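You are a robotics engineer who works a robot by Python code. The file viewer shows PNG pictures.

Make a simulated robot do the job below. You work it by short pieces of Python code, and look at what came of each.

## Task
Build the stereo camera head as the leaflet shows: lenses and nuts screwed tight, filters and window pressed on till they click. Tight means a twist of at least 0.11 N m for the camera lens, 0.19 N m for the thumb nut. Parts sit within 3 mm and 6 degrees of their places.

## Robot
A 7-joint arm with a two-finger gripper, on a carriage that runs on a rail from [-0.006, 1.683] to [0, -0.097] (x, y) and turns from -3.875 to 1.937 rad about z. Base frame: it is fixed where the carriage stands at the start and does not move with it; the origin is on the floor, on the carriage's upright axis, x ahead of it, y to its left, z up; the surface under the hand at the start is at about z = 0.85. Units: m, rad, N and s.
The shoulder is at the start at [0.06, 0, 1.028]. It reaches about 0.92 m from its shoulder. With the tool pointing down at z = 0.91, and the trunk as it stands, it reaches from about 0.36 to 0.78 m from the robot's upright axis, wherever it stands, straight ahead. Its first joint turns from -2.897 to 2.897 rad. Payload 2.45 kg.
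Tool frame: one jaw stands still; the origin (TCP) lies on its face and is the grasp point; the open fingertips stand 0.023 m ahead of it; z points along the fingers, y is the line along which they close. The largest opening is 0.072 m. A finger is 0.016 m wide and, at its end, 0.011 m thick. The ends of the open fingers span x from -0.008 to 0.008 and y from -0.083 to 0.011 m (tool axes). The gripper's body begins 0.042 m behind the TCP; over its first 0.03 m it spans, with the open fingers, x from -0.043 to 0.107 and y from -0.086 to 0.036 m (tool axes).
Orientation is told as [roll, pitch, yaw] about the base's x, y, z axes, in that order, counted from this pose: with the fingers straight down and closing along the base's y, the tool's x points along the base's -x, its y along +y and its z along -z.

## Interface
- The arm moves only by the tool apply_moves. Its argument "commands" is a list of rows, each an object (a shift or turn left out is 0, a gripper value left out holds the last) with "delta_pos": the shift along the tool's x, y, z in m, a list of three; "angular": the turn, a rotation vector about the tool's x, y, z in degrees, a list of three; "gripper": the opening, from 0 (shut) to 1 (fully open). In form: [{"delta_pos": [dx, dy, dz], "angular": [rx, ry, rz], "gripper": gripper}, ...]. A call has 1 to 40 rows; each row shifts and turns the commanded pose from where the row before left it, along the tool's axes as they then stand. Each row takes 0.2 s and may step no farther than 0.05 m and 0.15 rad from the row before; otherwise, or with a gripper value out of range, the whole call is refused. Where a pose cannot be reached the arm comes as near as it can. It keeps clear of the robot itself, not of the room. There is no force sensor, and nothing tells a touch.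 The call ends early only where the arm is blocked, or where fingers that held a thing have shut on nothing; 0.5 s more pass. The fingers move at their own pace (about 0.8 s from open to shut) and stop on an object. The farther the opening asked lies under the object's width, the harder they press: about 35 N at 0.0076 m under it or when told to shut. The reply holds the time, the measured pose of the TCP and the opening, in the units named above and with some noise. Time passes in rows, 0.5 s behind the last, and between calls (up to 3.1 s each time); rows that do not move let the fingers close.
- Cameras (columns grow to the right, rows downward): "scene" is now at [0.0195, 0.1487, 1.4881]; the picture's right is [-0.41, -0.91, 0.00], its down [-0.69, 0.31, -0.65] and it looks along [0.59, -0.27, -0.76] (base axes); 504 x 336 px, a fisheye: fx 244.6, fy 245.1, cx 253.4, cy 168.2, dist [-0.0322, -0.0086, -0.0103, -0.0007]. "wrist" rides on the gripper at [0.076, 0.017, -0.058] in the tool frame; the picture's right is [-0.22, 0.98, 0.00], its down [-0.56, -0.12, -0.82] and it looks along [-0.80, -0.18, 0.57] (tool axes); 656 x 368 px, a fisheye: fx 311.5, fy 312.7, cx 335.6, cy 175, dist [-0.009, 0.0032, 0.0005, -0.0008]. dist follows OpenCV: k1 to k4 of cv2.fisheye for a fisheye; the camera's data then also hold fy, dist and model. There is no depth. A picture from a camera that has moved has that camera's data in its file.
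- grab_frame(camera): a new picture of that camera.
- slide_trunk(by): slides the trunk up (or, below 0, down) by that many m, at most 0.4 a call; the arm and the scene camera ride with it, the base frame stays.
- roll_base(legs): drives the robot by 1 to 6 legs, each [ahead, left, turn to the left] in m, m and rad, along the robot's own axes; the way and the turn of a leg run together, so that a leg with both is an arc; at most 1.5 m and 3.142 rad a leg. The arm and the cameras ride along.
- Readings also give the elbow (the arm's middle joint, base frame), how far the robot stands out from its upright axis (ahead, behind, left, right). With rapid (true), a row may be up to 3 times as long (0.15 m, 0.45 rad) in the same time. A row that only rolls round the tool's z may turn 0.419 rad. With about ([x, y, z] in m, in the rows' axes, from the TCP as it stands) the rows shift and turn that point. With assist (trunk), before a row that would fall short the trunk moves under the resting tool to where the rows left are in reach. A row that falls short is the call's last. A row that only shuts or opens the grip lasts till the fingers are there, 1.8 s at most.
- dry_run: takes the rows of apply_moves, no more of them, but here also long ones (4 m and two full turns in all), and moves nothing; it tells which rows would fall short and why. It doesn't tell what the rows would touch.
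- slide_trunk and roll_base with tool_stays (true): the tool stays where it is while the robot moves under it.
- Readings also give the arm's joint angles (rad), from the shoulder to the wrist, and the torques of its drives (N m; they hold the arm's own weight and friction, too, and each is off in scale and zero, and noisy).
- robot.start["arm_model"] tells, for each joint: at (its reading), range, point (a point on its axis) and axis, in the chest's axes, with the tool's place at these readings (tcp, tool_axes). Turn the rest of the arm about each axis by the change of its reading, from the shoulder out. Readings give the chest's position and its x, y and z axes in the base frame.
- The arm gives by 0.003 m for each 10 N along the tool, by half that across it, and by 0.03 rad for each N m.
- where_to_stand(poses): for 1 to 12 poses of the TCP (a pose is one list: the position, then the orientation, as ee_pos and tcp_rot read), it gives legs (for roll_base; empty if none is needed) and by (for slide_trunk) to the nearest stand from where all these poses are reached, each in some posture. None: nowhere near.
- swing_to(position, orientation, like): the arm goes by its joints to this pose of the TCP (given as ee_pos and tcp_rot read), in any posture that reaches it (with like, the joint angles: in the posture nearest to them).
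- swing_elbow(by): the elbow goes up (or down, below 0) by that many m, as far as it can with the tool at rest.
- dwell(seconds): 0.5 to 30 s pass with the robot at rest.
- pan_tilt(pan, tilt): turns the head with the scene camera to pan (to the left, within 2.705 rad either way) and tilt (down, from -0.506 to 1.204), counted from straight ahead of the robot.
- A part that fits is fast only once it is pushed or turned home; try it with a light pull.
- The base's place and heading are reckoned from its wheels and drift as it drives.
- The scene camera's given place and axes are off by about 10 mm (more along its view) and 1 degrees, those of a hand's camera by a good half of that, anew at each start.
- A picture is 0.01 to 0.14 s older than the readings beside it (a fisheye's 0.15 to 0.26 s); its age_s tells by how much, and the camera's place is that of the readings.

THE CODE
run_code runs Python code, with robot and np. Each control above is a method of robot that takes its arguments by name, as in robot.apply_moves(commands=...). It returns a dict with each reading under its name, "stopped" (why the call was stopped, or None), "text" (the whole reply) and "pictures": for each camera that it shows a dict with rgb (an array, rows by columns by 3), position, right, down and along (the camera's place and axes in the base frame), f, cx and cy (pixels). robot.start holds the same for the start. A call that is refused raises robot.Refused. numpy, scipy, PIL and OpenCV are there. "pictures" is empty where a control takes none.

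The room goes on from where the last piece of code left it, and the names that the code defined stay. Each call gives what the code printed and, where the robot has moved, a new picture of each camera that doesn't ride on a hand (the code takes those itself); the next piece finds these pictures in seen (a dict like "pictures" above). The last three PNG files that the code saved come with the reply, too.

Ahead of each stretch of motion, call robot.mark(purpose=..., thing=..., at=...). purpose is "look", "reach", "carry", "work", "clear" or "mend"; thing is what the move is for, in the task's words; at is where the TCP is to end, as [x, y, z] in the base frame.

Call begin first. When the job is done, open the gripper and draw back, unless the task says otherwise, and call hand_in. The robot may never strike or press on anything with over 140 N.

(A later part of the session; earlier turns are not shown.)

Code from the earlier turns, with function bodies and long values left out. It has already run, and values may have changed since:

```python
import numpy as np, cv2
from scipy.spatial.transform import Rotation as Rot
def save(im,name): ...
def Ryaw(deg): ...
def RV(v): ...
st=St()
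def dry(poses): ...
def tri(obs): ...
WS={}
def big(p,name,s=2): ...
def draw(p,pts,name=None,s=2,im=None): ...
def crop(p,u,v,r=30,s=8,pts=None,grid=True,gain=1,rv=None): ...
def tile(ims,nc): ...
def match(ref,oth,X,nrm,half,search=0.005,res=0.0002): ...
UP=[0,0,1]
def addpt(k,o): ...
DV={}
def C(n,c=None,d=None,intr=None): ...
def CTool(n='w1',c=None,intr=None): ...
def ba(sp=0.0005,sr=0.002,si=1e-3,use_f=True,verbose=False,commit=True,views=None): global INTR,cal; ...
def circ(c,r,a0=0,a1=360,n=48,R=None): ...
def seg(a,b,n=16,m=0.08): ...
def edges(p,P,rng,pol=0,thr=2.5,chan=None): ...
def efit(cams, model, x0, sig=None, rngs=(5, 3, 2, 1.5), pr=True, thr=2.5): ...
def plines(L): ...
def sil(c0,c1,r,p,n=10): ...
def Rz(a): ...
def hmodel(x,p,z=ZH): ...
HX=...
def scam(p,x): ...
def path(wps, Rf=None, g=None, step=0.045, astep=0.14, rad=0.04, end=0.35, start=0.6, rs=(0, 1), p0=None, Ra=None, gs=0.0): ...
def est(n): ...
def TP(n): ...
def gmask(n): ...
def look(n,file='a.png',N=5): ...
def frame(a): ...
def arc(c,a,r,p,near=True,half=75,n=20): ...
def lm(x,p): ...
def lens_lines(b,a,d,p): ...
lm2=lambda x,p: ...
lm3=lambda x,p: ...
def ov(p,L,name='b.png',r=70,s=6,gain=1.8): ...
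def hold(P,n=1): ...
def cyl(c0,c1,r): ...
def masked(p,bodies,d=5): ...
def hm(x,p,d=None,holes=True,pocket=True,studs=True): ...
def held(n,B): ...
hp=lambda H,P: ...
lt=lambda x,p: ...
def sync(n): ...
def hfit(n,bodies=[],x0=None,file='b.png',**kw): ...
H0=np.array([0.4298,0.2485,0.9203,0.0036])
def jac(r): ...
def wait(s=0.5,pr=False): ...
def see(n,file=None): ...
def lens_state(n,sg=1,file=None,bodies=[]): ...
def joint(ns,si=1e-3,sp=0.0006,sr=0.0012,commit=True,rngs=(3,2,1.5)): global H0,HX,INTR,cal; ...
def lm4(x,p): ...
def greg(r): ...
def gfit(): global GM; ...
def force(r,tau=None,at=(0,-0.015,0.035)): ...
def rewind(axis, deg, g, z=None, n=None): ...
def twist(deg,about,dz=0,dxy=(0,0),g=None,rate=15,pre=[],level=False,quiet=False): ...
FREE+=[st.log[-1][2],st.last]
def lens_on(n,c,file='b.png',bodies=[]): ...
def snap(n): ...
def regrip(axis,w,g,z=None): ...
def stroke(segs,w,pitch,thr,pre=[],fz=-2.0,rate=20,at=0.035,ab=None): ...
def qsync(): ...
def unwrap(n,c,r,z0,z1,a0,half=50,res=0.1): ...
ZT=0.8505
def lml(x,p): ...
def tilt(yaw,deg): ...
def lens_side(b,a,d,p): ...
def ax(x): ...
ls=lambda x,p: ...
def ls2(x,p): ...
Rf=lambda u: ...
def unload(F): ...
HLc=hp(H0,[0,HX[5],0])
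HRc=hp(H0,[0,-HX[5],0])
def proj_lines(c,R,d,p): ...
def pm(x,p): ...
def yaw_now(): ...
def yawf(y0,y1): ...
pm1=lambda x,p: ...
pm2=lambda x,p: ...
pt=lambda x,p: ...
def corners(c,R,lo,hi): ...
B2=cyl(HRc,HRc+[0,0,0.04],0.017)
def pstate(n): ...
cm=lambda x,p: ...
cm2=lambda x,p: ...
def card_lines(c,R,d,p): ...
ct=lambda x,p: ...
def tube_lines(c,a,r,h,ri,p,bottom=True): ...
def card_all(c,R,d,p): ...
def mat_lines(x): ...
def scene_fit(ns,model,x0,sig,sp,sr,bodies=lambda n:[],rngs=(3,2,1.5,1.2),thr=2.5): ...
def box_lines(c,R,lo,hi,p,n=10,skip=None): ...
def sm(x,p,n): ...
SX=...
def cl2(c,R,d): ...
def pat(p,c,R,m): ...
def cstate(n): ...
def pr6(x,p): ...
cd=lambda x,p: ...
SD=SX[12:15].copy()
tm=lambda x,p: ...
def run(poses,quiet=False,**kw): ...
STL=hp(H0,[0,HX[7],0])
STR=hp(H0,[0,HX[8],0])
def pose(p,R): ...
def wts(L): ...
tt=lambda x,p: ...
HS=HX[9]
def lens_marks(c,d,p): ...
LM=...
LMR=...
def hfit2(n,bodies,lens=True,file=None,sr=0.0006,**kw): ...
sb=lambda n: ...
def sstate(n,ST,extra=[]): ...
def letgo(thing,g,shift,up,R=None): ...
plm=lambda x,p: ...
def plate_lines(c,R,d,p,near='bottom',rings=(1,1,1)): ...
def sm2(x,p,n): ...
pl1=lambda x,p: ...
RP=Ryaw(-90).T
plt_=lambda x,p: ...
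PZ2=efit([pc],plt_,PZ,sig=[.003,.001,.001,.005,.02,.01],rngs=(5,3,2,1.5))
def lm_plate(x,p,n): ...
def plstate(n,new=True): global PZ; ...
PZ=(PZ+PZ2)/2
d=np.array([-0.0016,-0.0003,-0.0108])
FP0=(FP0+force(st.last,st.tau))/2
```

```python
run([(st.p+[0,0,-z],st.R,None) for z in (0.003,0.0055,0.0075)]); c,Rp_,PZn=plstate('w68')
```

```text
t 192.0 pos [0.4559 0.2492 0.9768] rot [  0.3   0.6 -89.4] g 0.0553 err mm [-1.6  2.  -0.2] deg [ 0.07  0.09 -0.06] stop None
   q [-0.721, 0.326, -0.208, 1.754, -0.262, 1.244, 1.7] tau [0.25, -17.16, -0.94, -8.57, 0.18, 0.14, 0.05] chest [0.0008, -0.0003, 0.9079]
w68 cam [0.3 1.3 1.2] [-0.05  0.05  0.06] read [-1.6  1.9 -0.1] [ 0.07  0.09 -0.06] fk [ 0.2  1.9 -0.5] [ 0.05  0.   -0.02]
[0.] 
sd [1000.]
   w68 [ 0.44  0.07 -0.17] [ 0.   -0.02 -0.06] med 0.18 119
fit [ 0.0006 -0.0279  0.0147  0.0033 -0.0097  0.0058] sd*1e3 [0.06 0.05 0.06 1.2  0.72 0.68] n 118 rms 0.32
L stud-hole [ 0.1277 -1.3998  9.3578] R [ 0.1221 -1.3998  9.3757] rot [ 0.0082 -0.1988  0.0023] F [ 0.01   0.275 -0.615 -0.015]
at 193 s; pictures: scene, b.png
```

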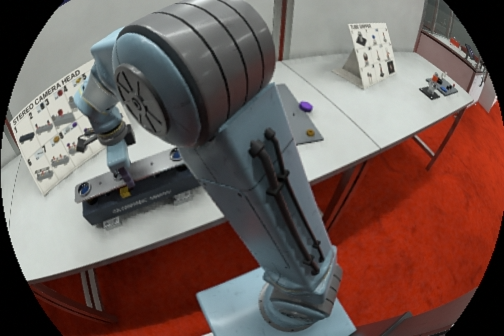

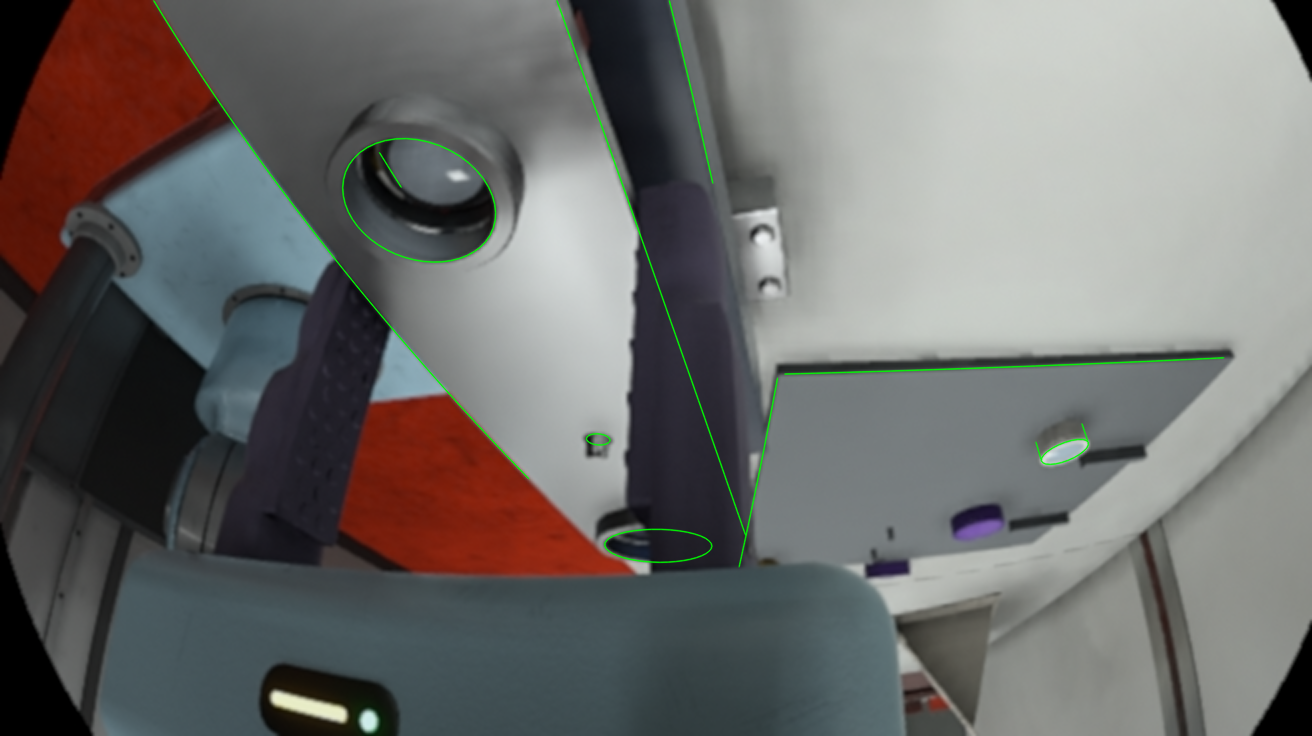

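```python
run([(st.p+[0,-0.0007,-z],st.R,None) for z in (0.0035,0.0062,0.0083)]); c,Rp_,PZn=plstate('w69')
# nut model from earlier pictures
def nut_lines(c,a,d,p):
    r,h,ri,h0=d; c=np.array(c,float); a=np.array(a,float); a/=np.linalg.norm(a); ye=dict(chan=[.7,.3,-1])
    return [(m,ye) for m in sil(c+a*h0,c+a*h,r,p,8)]+[(arc(c+a*h,a,r,p,False,85,24),ye),circ(c+a*h,ri,n=24,R=frame(a)),(arc(c+a*h0,a,r,p,n=20),ye)]
def sm3(x,p,n): return nut_lines([x[0],x[1],ZT],UP,x[2:6],p)+tube_lines([x[6],x[7],ZT],UP,SD[0],SD[1],SD[2] if n in('w50','w51') else 0,p)+mat_lines(SX)
for n in ['w29','w30']: pass
NX,D=scene_fit(['w29','w30','w31','w42','w49','w50','w51'],sm3,[0.381,-0.044,0.0125,0.0135,0.0025,0.003,0.332,-0.0129],[.005]*2+[.002]*4+[.003]*2,[.0002]*4+[.0007]*3,[.001]*7,lambda n:[B2],rngs=(5,3,2,1.5))
for n in ['w49','w50','w51']: DV[n]=D[n]
ND=NX[2:6]; NA=np.r_[NX[:2],ZT]
save(tile([ov(C(n),nut_lines(NA,UP,ND,C(n)),None,r=r,s=int(200/r),gain=1.2) for n,r in [('w31',20),('w50',40),('w51',40)]]+[crop(C('w9'),288,222,r=25,s=8,gain=1.5),crop(C('w5'),405,258,r=20,s=10,gain=1.3),crop(C('w9'),467,274,r=20,s=10,gain=1.3)],3),'a.png')
```

```text
t 193.4 pos [0.4578 0.2486 0.9692] rot [  0.3   0.5 -89.4] g 0.0553 err mm [ 0.3  0.5 -0. ] deg [-0.05  0.05 -0.01] stop None
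   q [-0.719, 0.333, -0.208, 1.766, -0.253, 1.222, 1.703] tau [0.44, -16.74, -1.28, -8.35, 0.22, -0.03, 0.03] chest [0.0007, -0.0004, 0.908]
w69 cam [ 1.3 -0.9 -0.4] [-0.09  0.12  0.01] read [ 0.3  0.5 -0. ] [-0.05  0.05 -0.01] fk [0.5 0.2 0.4] [-0.02  0.03  0.03]
[0.] 
sd [1000.]
   w69 [-0.66 -0.32  1.04] [-0.04 -0.03 -0.04] med 0.2 113
fit [ 0.0005 -0.0279  0.0149  0.0031 -0.01    0.0048] sd*1e3 [0.05 0.04 0.06 1.14 0.66 0.64] n 123 rms 0.28
L stud-hole [-0.0066  0.091  17.152 ] R [-0.0624  0.0904 16.8609] rot [-0.1197 -0.1539  0.0233] F [ 0.64   0.625 -1.405 -0.005]
[ 0.3802 -0.0461  0.0119  0.0137  0.0029  0.004   0.3319 -0.0131] 
sd [0.1  0.14 0.04 0.06 0.04 0.08 0.13 0.14]
   w29 [ 0.22  0.17 -0.55] [ 0.06 -0.04  0.08] med 0.22 145
   w30 [ 0.09 -0.26  0.19] [ 0.12 -0.09 -0.05] med 0.21 141
   w31 [ 0.51 -0.95  0.27] [-0.01  0.09 -0.21] med 0.2 133
   w42 [0.41 0.6  0.75] [-0.02  0.08 -0.15] med 0.2 154
   w49 [ 0.3  -0.08 -0.25] [ 0.03  0.01 -0.01] med 0.15 112
   w50 [ 1.27 -0.73  0.88] [-0.01  0.03 -0.05] med 0.2 189
   w51 [ 0.38 -1.22 -0.04] [ 0.03  0.04 -0.03] med 0.21 156
at 194 s; pictures: scene, b.png, a.png
```

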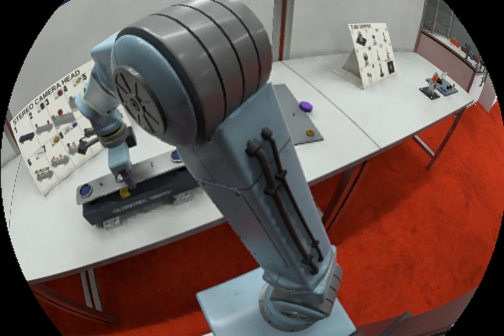

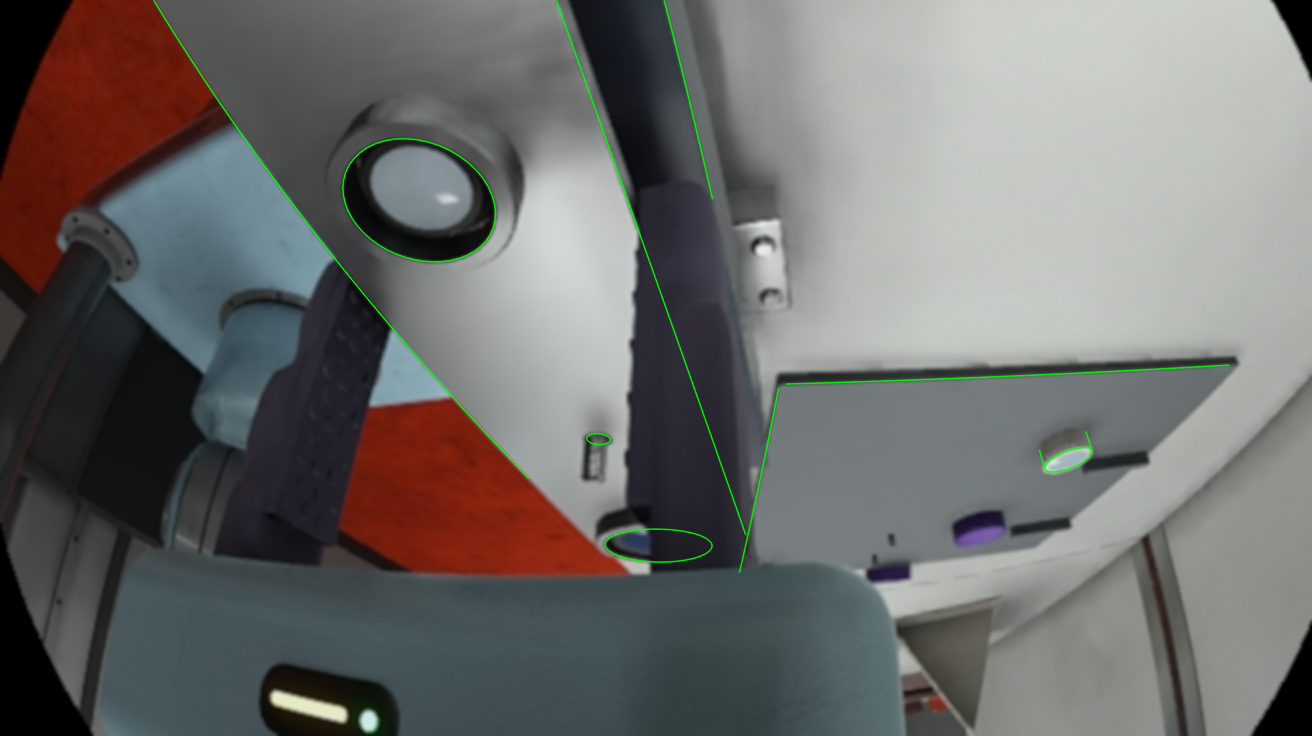

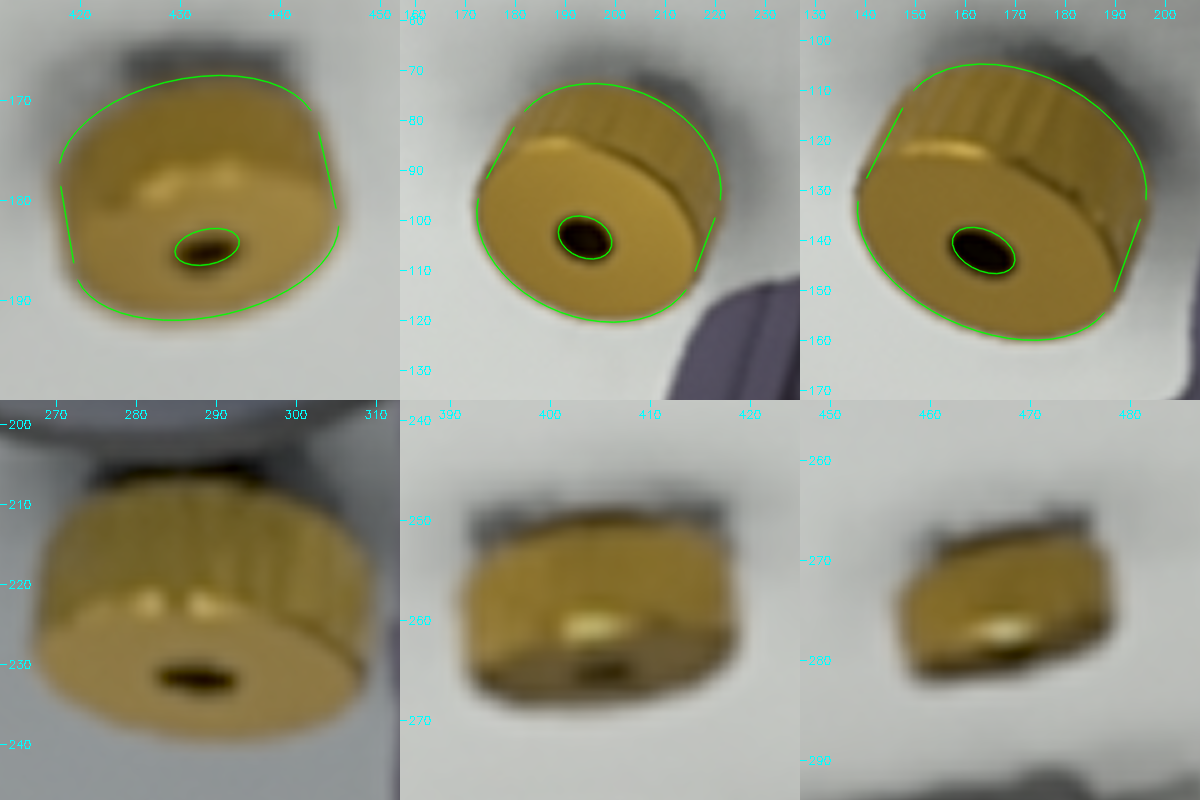

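```python
letgo('front plate',0.066,0.005,0.035)
R=Ryaw(60); tg=NA-R@[0,-0.0155,0.0285]; pre=tg+[0,0,0.024]+R@[0.008,0,0]
robot.mark(purpose='reach',thing='thumb nut',at=list(tg))
P=path([st.p+[-0.005,-0.04,0.018],[0.41,0.07,1.015],pre+[0,0.015,0.05],pre],yawf(yaw_now(),60),g=0.04,rad=0.06,rs=(0,0.88),step=0.04,astep=0.25); assert 'every row' in dry(P)['text']
run(P,rapid=True); FREE.append(st.last); p=see('w70','a.png')
nm=lambda x,p:nut_lines(x,UP,ND,p)
Y=efit([p],nm,NA,sig=[.01,.01,.0005],rngs=(7,5,3,2,1.5)); ov(p,nm(Y,p),r=50,s=7,gain=1)
```

```text
every row is in reach
t 198.5 pos [ 0.362  -0.0451  0.899 ] rot [ 0.5 -0.2 60.1] g 0.0404 err mm [-0.8  0.1 -4. ] deg [0.46 0.33 0.1 ] stop None
   q [-0.147, 0.089, -0.314, 2.377, -0.155, 0.799, -1.464] tau [-0.05, -10.07, -1.15, -6.33, -0.08, -0.18, 0.03] chest [0.0007, -0.0004, 0.908]
w70 cam [-0.3 -0.6 -3. ] [0.31 0.23 0.05] read [-0.7  0.2 -3.5] [ 0.35  0.26 -0.07] fk [-0.5  0.1 -3. ] [0.36 0.21 0.  ]
fit [ 0.3796 -0.047   0.851 ] sd*1e3 [0.14 0.09 0.18] n 73 rms 0.31
at 199 s; pictures: scene, a.png, b.png
```

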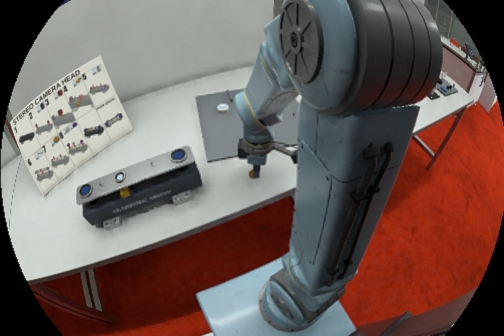

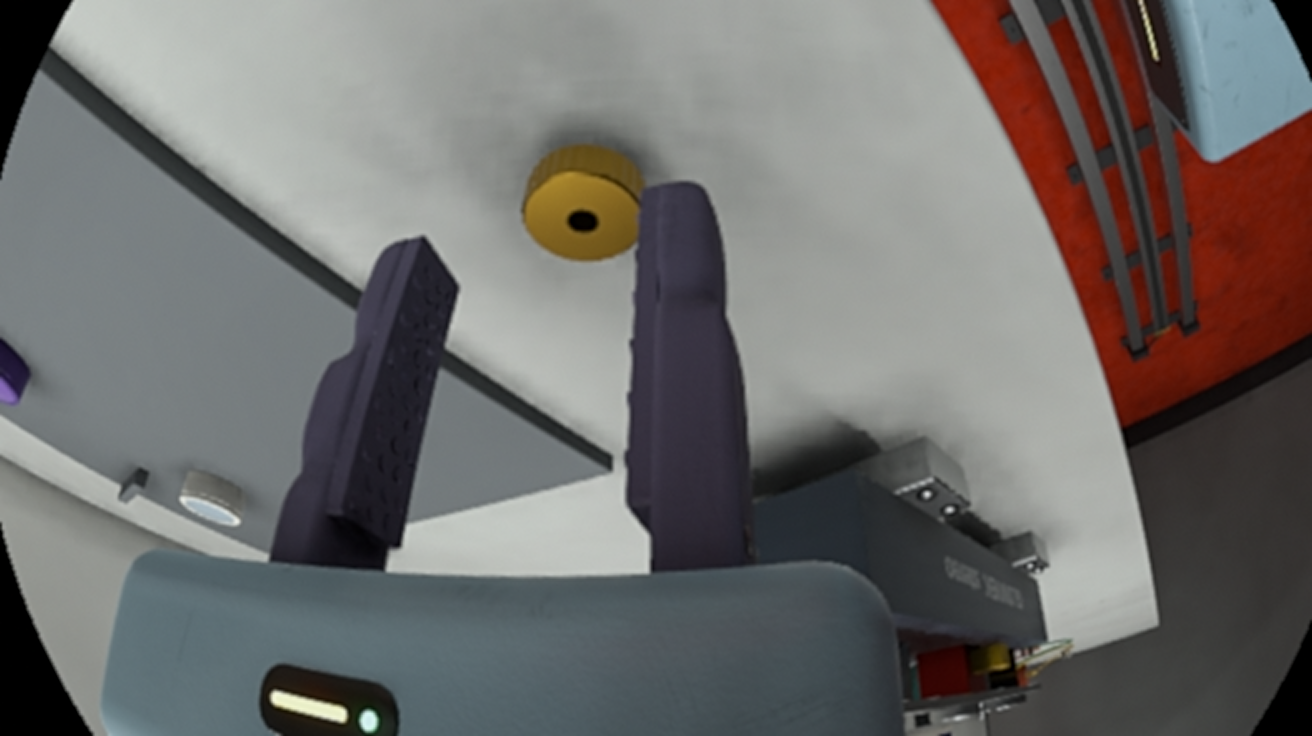

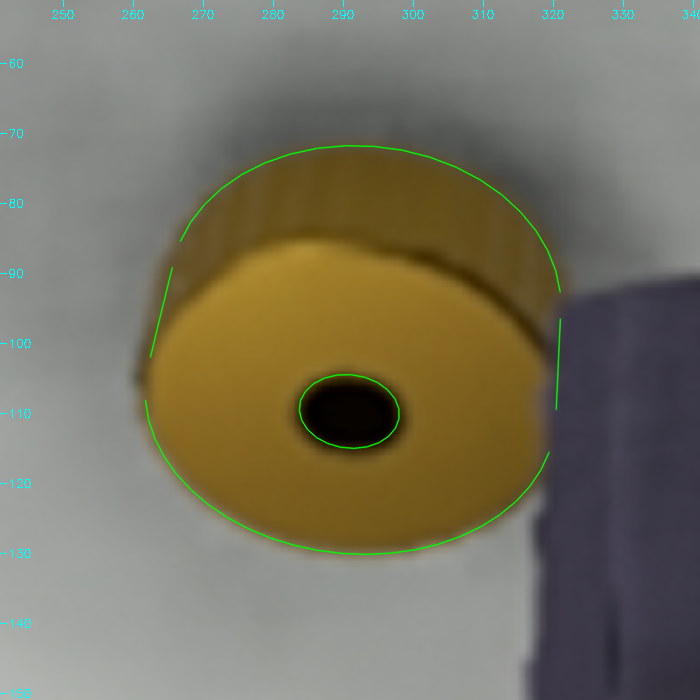

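```python
sync('w70'); tg=Y-R@[0,-0.015,0.0275]
run(path([tg+[0,0,0.013],tg],R,step=0.014,rad=0.005)); FREE.append(st.last); p=see('w71','a.png'); FREE.append(st.last); gfit()
def sm4(x,p,n): return nut_lines([x[0],x[1],ZT],UP,x[2:6],p)+(tube_lines([NX[6],NX[7],ZT],UP,*SD,p) if n<'w52' else [])+mat_lines(SX)+tube_lines([SX[15],SX[16],SX[2]],UP,SX[17],SX[18],0,p,False)
N2,D=scene_fit(['w31','w50','w51','w70','w71'],sm4,NX[:6],[.0002]*2+[.0003]*4,[.0002]*3+[.0007]*2,[.001]*5,rngs=(5,3,2,1.5))
DV['w71']=D['w71']; ND=N2[2:]; NA=np.r_[N2[:2],ZT]; p=C('w71'); ov(p,nm(NA,p),r=50,s=7,gain=1)
tp,tR=TP('w71'); NH=tR.T@(NA-tp); print(NH)
```

```text
t 200.2 pos [ 0.3662 -0.038   0.8774] rot [-0.1 -0.2 60. ] g 0.0404 err mm [-0.4  1.5 -1.1] deg [ 0.14 -0.21  0.05] stop None
   q [-0.15, 0.14, -0.298, 2.403, -0.101, 0.7, -1.438] tau [0.61, -9.64, -0.57, -6.2, 0.07, -0.24, 0.08] chest [0.0006, -0.0004, 0.9079]
w71 cam [-0.2  1.  -0. ] [ 0.2  -0.35  0.1 ] read [-0.4  1.5 -1.1] [ 0.14 -0.21  0.05] fk [ 0.4  1.4 -0.1] [ 0.21 -0.22 -0.03]
[ 2.4645  1.1993  0.8247  0.9161  0.0741  0.306   0.0528  0.1001 -0.5236
 -0.5071 -0.0025 -0.0289  0.0558] [0.3204 0.4017 0.2597 0.2848 0.0618 0.0631 0.0507]
[ 0.3802 -0.046   0.0119  0.0138  0.003   0.004 ] 
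sd [0.09 0.05 0.04 0.08 0.03 0.1 ]
   w31 [ 0.52 -0.93  0.3 ] [-0.02  0.09 -0.2 ] med 0.21 133
   w50 [ 1.34 -0.71  0.89] [-0.02  0.08  0.03] med 0.29 238
   w51 [ 0.39 -1.21 -0.  ] [ 0.05  0.04 -0.02] med 0.31 200
   w70 [ 0.36  0.81 -0.06] [ 0.03 -0.02  0.09] med 0.22 149
   w71 [1.18 0.36 0.4 ] [-0.01 -0.05  0.04] med 0.21 142
[ 0.0008 -0.0149  0.028 ]
at 201 s; pictures: scene, a.png, b.png
```

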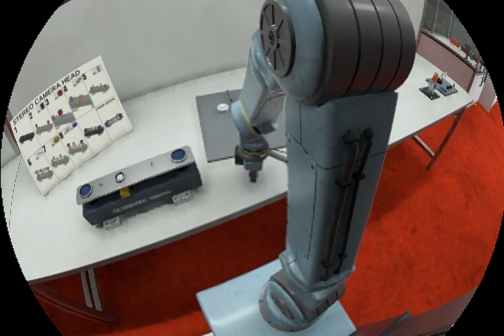

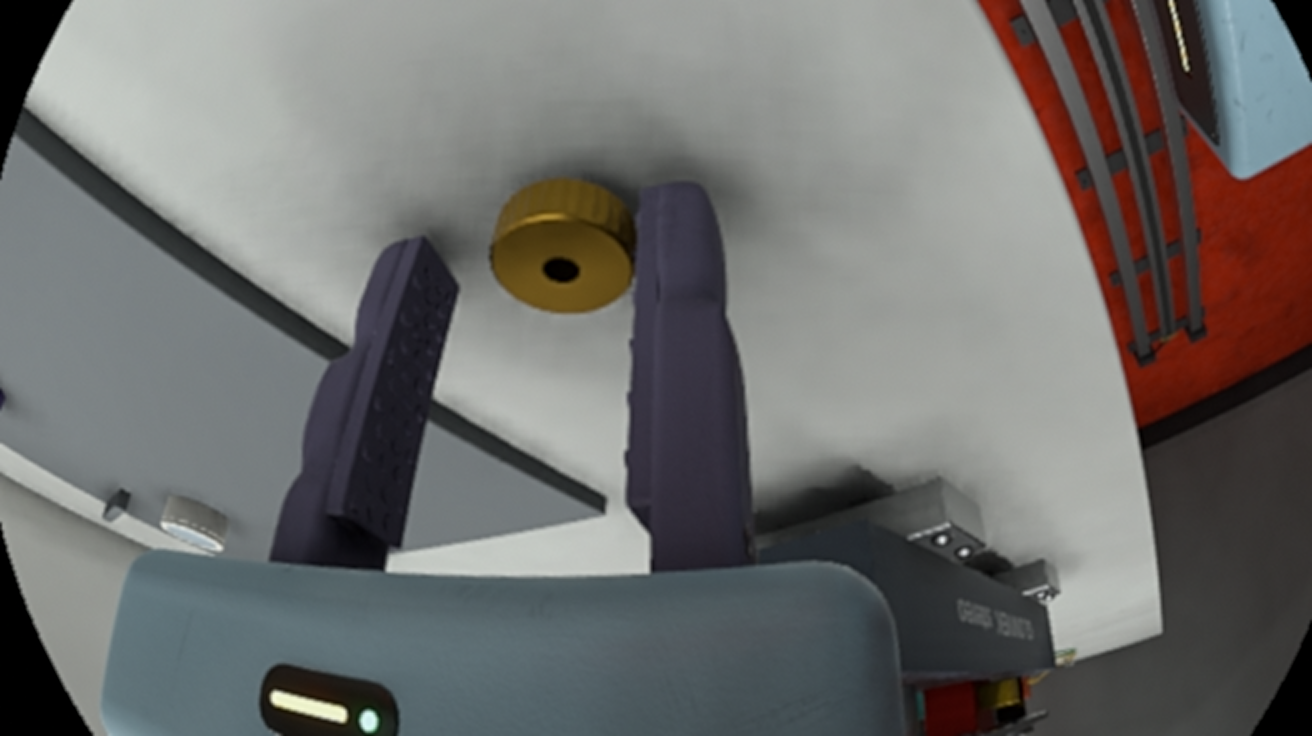

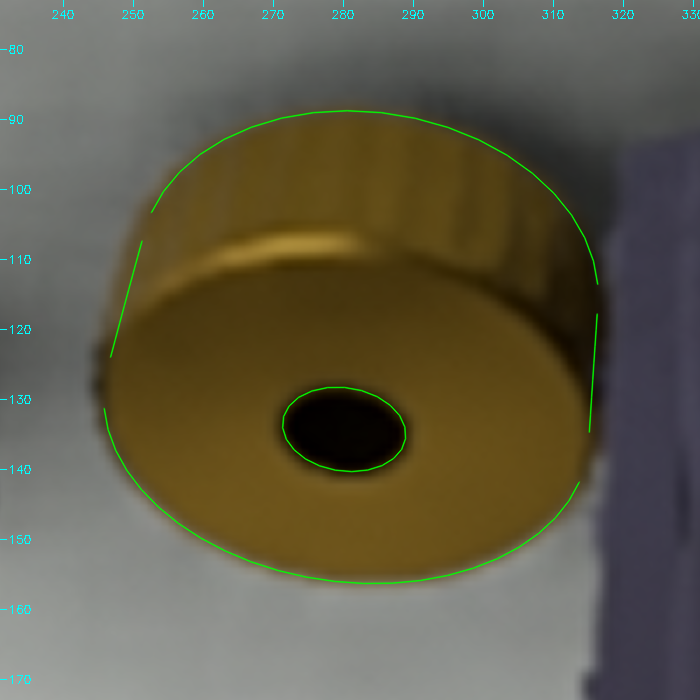

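```python
t=st.p+st.R@[0.0005,-0.0029,0]
run([(t,st.R,0.03),(t,st.R,0.0)]); assert 0.021<st.last['grip_width']<0.026
p=see('w72'); pc=CTool('w72'); NW=st.last['grip_width']
nt=lambda x,p:nut_lines(x[:3],[x[3],x[4],-1],ND,p)
_,D=scene_fit(['w72'],lambda x,p,n:mat_lines(SX)+tube_lines([SX[15],SX[16],SX[2]],UP,SX[17],SX[18],0,p,False)+nut_lines([x[0],x[1],ZT],UP,ND,p),NA[:2],[.0006,.0006],[.0006],[.001],rngs=(5,3,2,1.5)); DV['w72']=D['w72']
tp,tR=TP('w72'); NH=tR.T@(np.r_[_,ZT]-tp); print(NH)
sync('w72'); R=Ryaw(190); ti=STR+[0,0,HS+0.010]-R@NH
P=path([st.p+[0,0.003,0.08],[0.40,0.05,1.025],np.r_[ti[:2],1.03],ti],yawf(60,190),rad=0.05,rs=(0.08,0.9),step=0.04,astep=0.22); assert 'every row' in dry(P)['text']
robot.mark(purpose='carry',thing='thumb nut',at=list(STR+[0,0,0.04]-R@NH))
run(P,rapid=True); FREE.append(st.last); p=see('w73','a.png'); FREE.append(st.last); gfit()
pc=CTool('w73'); NZ=efit([pc],nt,np.r_[NH,0,0],sig=[.002,.001,.0003,.005,.005],rngs=(5,3,2,1.5)); ov(pc,nt(NZ,pc),r=50,s=7,gain=1.3)
```

```text
t 201.5 pos [ 0.3682 -0.0389  0.8773] rot [-0.1 -0.2 60. ] g 0.022 err mm [-0.6  2.5 -1.2] deg [ 0.14 -0.21  0.05] stop None
   q [-0.145, 0.147, -0.3, 2.396, -0.099, 0.702, -1.449] tau [-0.14, -10.93, -0.96, -6.07, -0.08, -0.06, 0.1] chest [0.0007, -0.0004, 0.9079]
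w72 cam [0.4 0.1 1.1] [ 0.18 -0.36  0.08] read [-0.6  2.5 -1.2] [ 0.14 -0.21  0.05] fk [ 0.3  1.  -0.6] [ 0.17 -0.14 -0.05]
[ 0.3795 -0.0454] 
sd [0.19 0.25]
   w72 [ 0.86  0.34 -0.26] [-0.01 -0.05  0.06] med 0.21 109
[-0.     -0.0111  0.028 ]
every row is in reach
t 206.6 pos [0.4322 0.1758 1.005 ] rot [   0.2   -0.4 -170.4] g 0.022 err mm [ 0.2 -0.9  0.1] deg [-0.24  0.37 -0.4 ] stop None
   q [0.482, 0.333, 1.157, 1.876, -0.717, 1.365, -2.901] tau [0.85, -10.88, 2.47, -8.05, 0.19, -0.15, 0.0] chest [0.0006, -0.0004, 0.9078]
w73 cam [-0.7 -1.4  1. ] [-0.05  0.41 -0.33] read [ 0.4 -1.   0.2] [-0.24  0.37 -0.4 ] fk [ 0.5 -1.8  0.4] [-0.17  0.34 -0.44]
[ 2.5567  1.059   0.8589  0.9111  0.0786  0.3089  0.069   0.0246 -0.5129
 -0.5493  0.0002 -0.0291  0.0542] [0.333  0.4002 0.256  0.2798 0.062  0.0627 0.0504]
fit [ 0.0005 -0.0109  0.0276 -0.0019  0.0004] sd*1e3 [0.16 0.1  0.16 4.15 4.56] n 48 rms 0.37
at 207 s; pictures: scene, a.png, b.png
```

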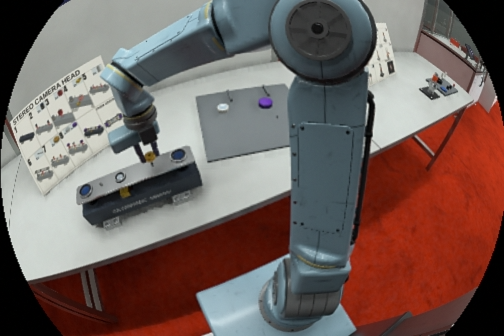

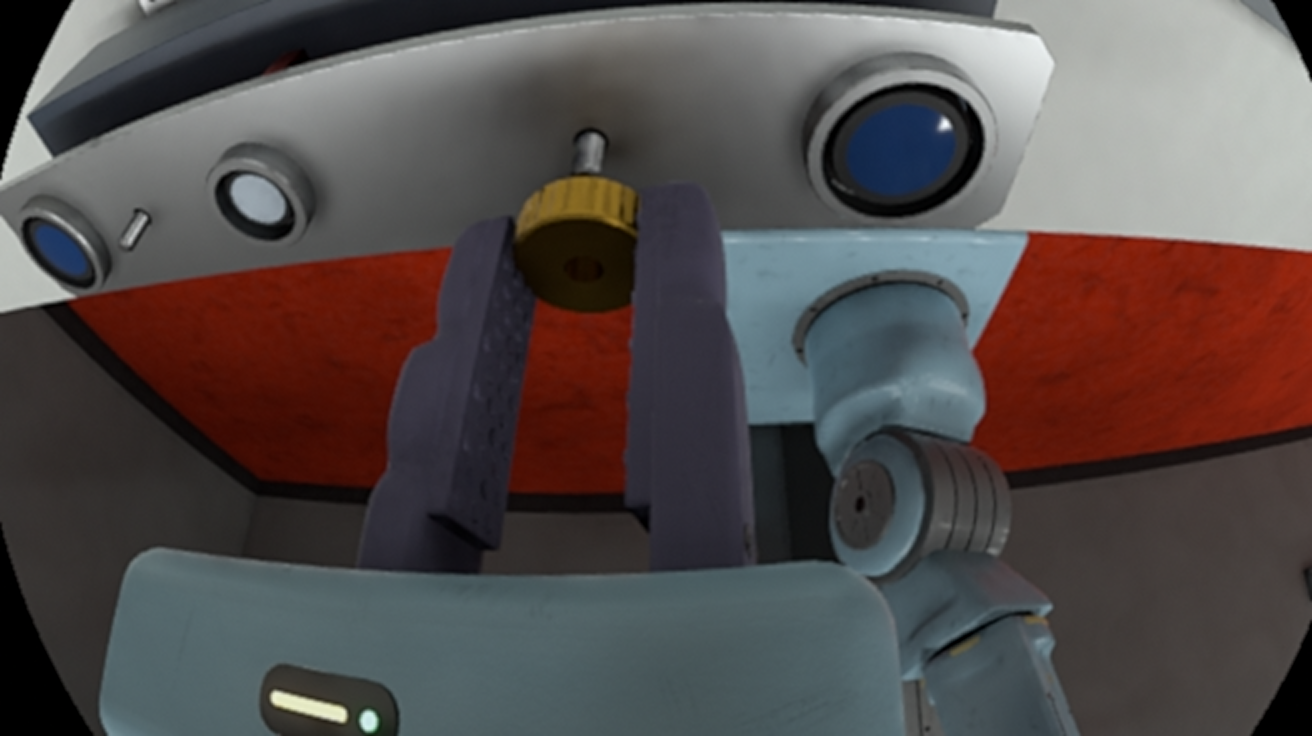

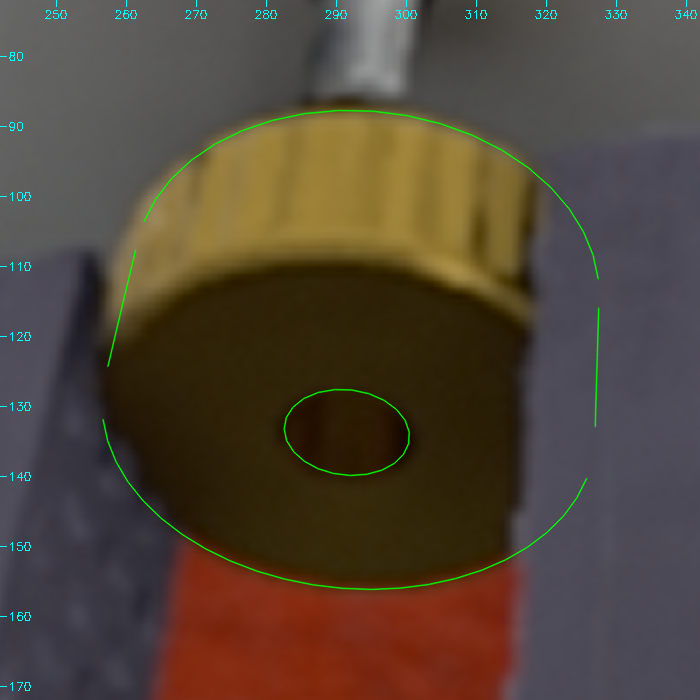

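```python
ZP=0.9552
def top_marks(x,p,n):
    dx,dy,dz,da,hr,ri,ci,w=x[:8]; bl=dict(chan=[-1,0,1]); M=[]
    c=np.r_[H0[:2]+[dx,dy],ZP+dz]; Rm=Rz(H0[3]+da); T=lambda P:np.array(P,float)@Rm.T+c
    if 'L' not in COVER: M+=[(circ(HLc+[LM[5],LM[6],0.0405],0.012,n=40),bl),T(circ([0,HX[5],hr],ri,n=40))]
    if 'R' not in COVER: M+=[(circ(HRc+[LMR[5],LMR[6],0.0404],0.012,n=40),bl),T(circ([0,-HX[5],hr],ri,n=40))]
    if 'C' not in COVER: M+=[T(circ([0,0.0250,hr],ci,n=32))]
    o=p.setdefault('_o',Rm.T@(p['position']-c))
    for s in (1,-1):
        if o[0]*s<0.02: M+=[T(seg([s*w,-.1,0],[s*w,.1,0],50,0))]
        else: M+=[hp_all(seg([s*HX[4],-.155,0],[s*HX[4],.155,0],50,0))]
    for k,S_ in (('l',STL),('r',STR)):
        if k not in COVER: M+=sil(np.r_[S_[:2],ZP+0.002],S_+[0,0,HS-.001],0.0026,p,8)
    return M
hp_all=lambda P:P@Rz(H0[3]).T+H0[:3]
COVER=''; TM=np.array([0,0,0,0,0.0073,0.0179,0.0119,0.028])
def tsnap(n,bodies=[],free=False,file='b.png'):
    global TM
    DV[n]=np.zeros(6)
    import io,contextlib
    with contextlib.redirect_stdout(io.StringIO()) as f:
        x,D=scene_fit([n],top_marks,TM,([.0004,.0004,.0005,.003,.0003,.0003,.0002,.0002] if free else [.0002,.0002,.0001,.001,1e-5,1e-5,1e-5,1e-5]),[.0007],[.001],lambda n:bodies,rngs=(5,3,2,1.5,1.2))
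    print(f.getvalue().splitlines()[-1],x[:4]*1000); DV[n]=D[n]
    if free: TM=x; print(x)
    if file: p=C(n); save(draw(p,{str(i):P for i,P in enumerate(plines(top_marks(x,p,n)))}),file)
NH=np.array([0.0003,-0.011,0.0277]); NB=cyl(NH,NH-[0,0,0.014],0.0122)
tsnap('w73',[held('w73',NB)],True); d=STR+[0,0,HS]-held('w73',NH); print(d*1000)
```

```text
w73 [ 0.64 -0.75  0.35] [ 0.02 -0.   -0.01] med 0.1 240 [ 0.3689 -0.1009  0.2188  1.9057]
[ 0.0004 -0.0001  0.0002  0.0019  0.0071  0.0178  0.0118  0.0281]
[ -0.5568   2.0811 -11.2762]
at 207 s; pictures: b.png
```

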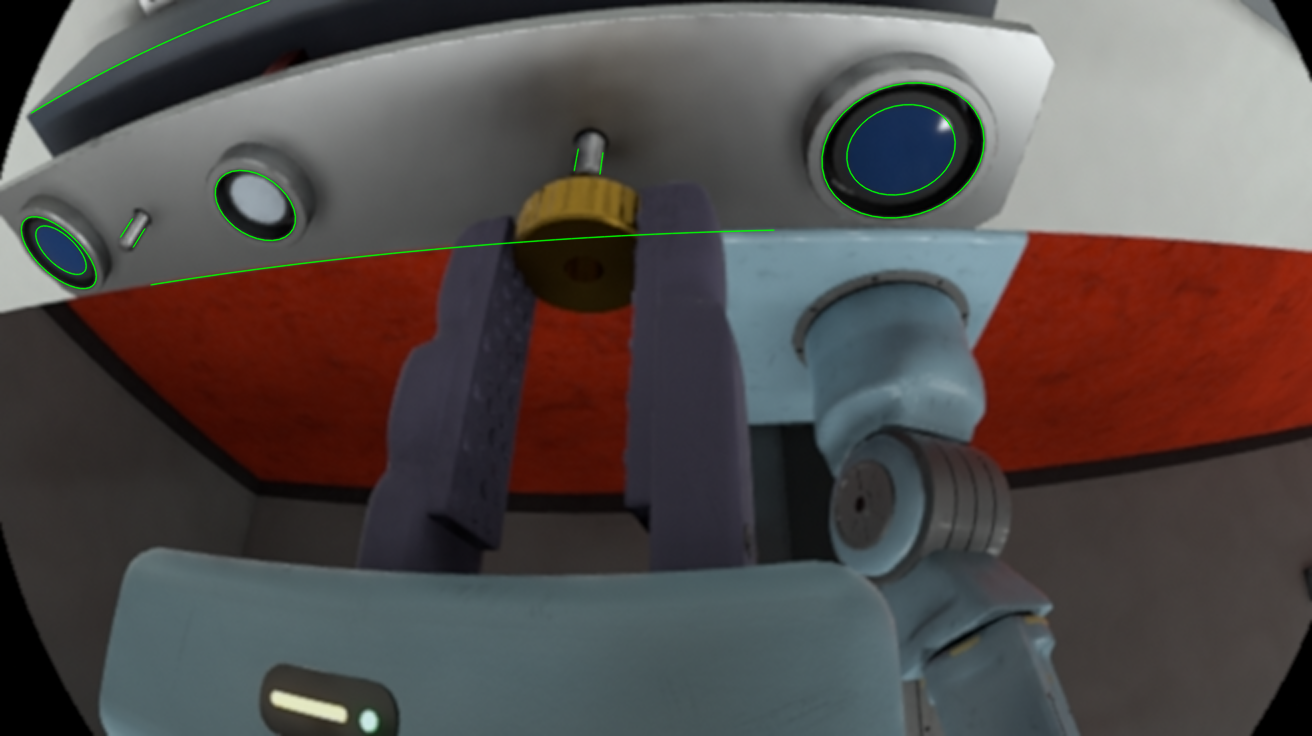

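```python
def nstate(n,S_,extra=[]):
    p=see(n); tsnap(n,[held(n,NB)]+extra); pc=CTool(n)
    Z=efit([pc],nt,np.r_[NH,0,0],sig=[.002,.0001,.001,.02,.003],rngs=(5,3,2,1.5),pr=False)
    d=S_+[0,0,HS]-held(n,NH); print('stud-nut',(1000*d).round(2),'in hand',((Z[:3]-NH)*1000).round(1),np.degrees(Z[3:]).round(1),'F',force(st.last,st.tau,at=NH)); sync(n); return d
sync('w73'); m=np.r_[d[:2]*0.8,d[2]+0.002]
run([(st.p+m+[0,0,0.003],st.R,None),(st.p+m,st.R,None)]); d=nstate('w74',STR)
```

```text
t 207.7 pos [0.4315 0.1773 0.9974] rot [   0.2   -0.4 -170.4] g 0.022 err mm [-0.4  1.   0.7] deg [-0.13 -0.02 -0.03] stop None
   q [0.464, 0.346, 1.147, 1.894, -0.723, 1.337, -2.871] tau [0.04, -11.53, 2.88, -8.06, 0.06, -0.1, 0.08] chest [0.0008, -0.0004, 0.9078]
w74 cam [ 0.  -0.1 -0.2] [0.01 0.06 0.  ] read [-0.5  0.9  0.9] [-0.13 -0.02 -0.03] fk [-0.2  1.1 -1.1] [-0.1   0.03  0.02]
   w74 [ 0.69  0.08 -0.51] [0.04 0.   0.01] med 0.1 241 [ 0.3762 -0.0916  0.2604  1.9563]
stud-nut [-0.59  0.04 -1.75] in hand [ 0.5  0.1 -0.4] [-0.8  0.1] F [-0.1  -0.13  1.46 -0.02]
at 208 s; pictures: scene, b.png
```

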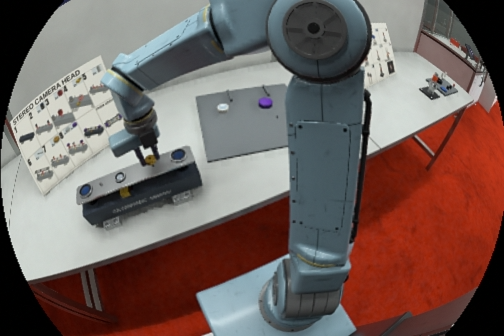

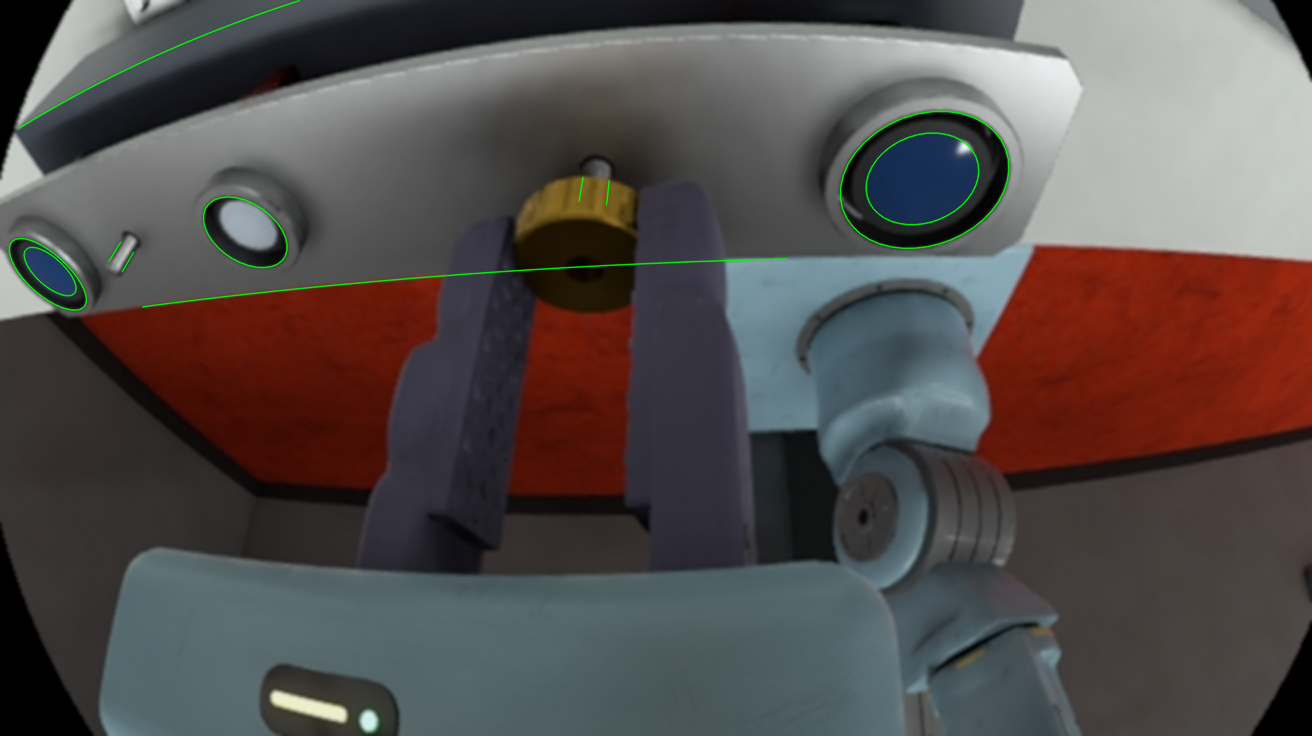

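```python
run([(st.p+[-0.0006,0,-z],st.R,None) for z in (0.0013,0.003,0.0048)]); d=nstate('w75',STR)
```

```text
t 209.1 pos [0.4324 0.1782 0.9919] rot [   0.2   -0.3 -170.5] g 0.022 err mm [0.6 1.5 0.3] deg [-0.11 -0.17 -0.09] stop None
   q [0.459, 0.351, 1.143, 1.904, -0.724, 1.321, -2.857] tau [-0.65, -10.91, 2.94, -7.47, 0.26, 0.2, 0.04] chest [0.0008, -0.0004, 0.9078]
w75 cam [ 0.1  0.5 -0.4] [-0.04 -0.12 -0.04] read [0.6 1.5 0.3] [-0.08  0.01 -0.03] fk [-0.   0.8 -0.8] [-0.09 -0.03 -0.11]
   w75 [ 0.01 -0.57  0.28] [0.04 0.01 0.01] med 0.1 237 [ 0.415  -0.0723  0.2723  2.1431]
stud-nut [-0.31 -0.29  2.93] in hand [ 0.6  0.2 -0.5] [-0.8  0.1] F [-1.47 -0.09  0.37  0.  ]
at 210 s; pictures: scene, b.png
```

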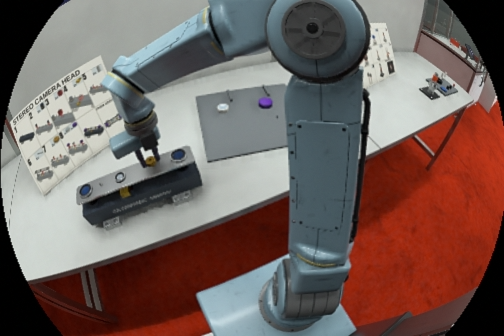

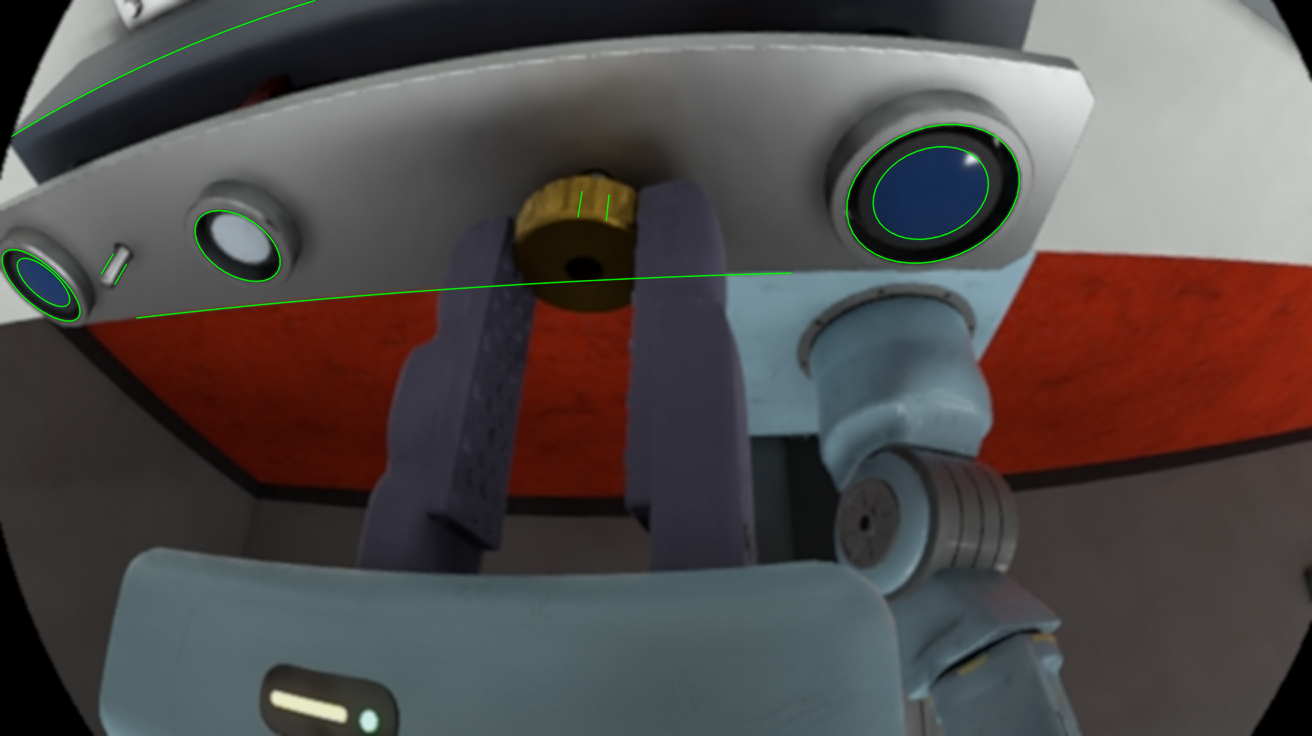

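```python
def descend(step,nmax,fz,at):
    for i in range(nmax):
        F=force(st.last,at=at)
        run([(st.p+np.r_[np.clip(-F[:2]*0.0001,-.0004,.0004),-step],st.R,None)],quiet=True); F=force(st.last,at=at); print(st.last['ee_pos'],round((st.last['ee_pos'][2]-st.p[2])*1000,1),F)
        if F[2]<fz or np.abs(F[:2]).max()>10: break
descend(0.0025,4,-2.5,NH); d=nstate('w76',STR)
```

```text
[0.4313, 0.1779, 0.989] -0.3 [-3.76  0.94  0.78 -0.04]
[0.4321, 0.1769, 0.9882] 1.4 [-0.5   0.44 -4.53  0.02]
w76 cam [-0.3 -0.3  1.1] [ 0.08 -0.05 -0.03] read [-0.5  0.   1.4] [ 0.02 -0.08 -0.12] fk [0.2 0.6 1. ] [ 0.07 -0.17 -0.05]
   w76 [ 0.35 -0.01  0.05] [ 0.03 -0.    0.01] med 0.1 232 [ 0.3793 -0.1055  0.2391  2.0117]
stud-nut [-0.81 -0.08  6.65] in hand [ 0.9  0.2 -0.5] [-1.2  0.2] F [-1.03  0.74 -4.17  0.01]
at 211 s; pictures: scene, b.png
```

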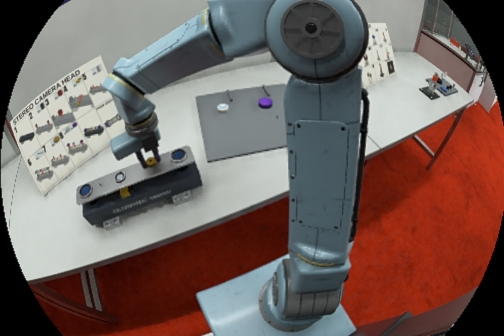

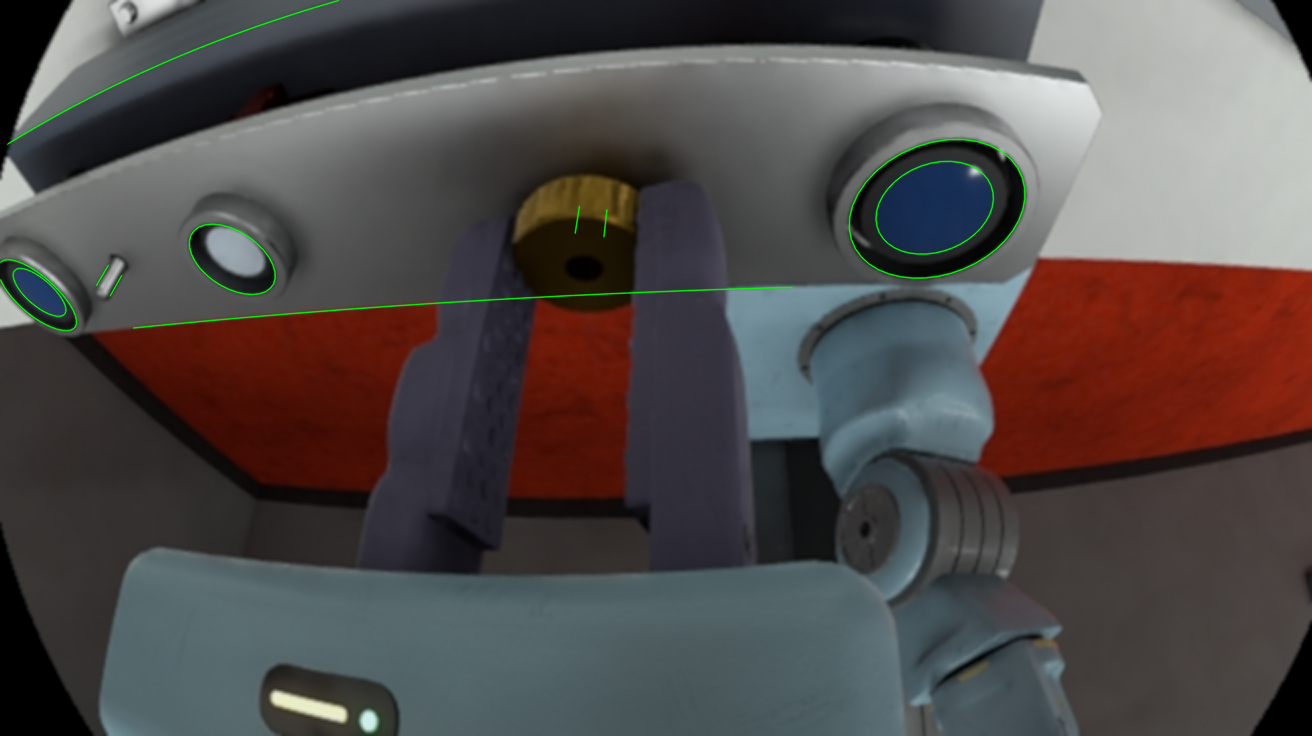

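```python
print(st.p, yaw_now(), NH, NW)
print(force(st.last,st.tau))
```

```text
[0.4326 0.1768 0.988 ] -170.45537462860528 [ 0.0003 -0.011   0.0277] 0.022
[-1.01  0.78 -4.18  0.01]
at 211 s; pictures: none, as the robot has not moved
```

```python
big(WS['w76'],'a.png')
print(st.last['text'])
```

```text
time_s: 211.0
ee_pos: [0.4321, 0.177, 0.9882]
tcp_rot: [0.001, -0.005, -2.976]
grip_width: 0.022
joint angles: [0.456, 0.356, 1.14, 1.909, -0.726, 1.307, -2.848]
joint torques: [-0.8, -10.41, 2.78, -6.44, 0.4, 0.09, 0.04]
elbow: [0.2156, -0.0364, 1.2823]
trunk travel left (down, up): [-0.391, 0.199]
robot x, y, heading: [-0.002, -0.0013, 0.0]
stands out: [0.541, 0.228, 1.893, 0.307]
chest position: [0.0007, -0.0005, 0.9078]
chest axes: [[1.0, 0.0, 0.0001], [0.0, 1.0, 0.0001], [-0.0001, -0.0001, 1.0]]
head pan, tilt: [-0.424, 0.864]
at 211 s; pictures: a.png
```

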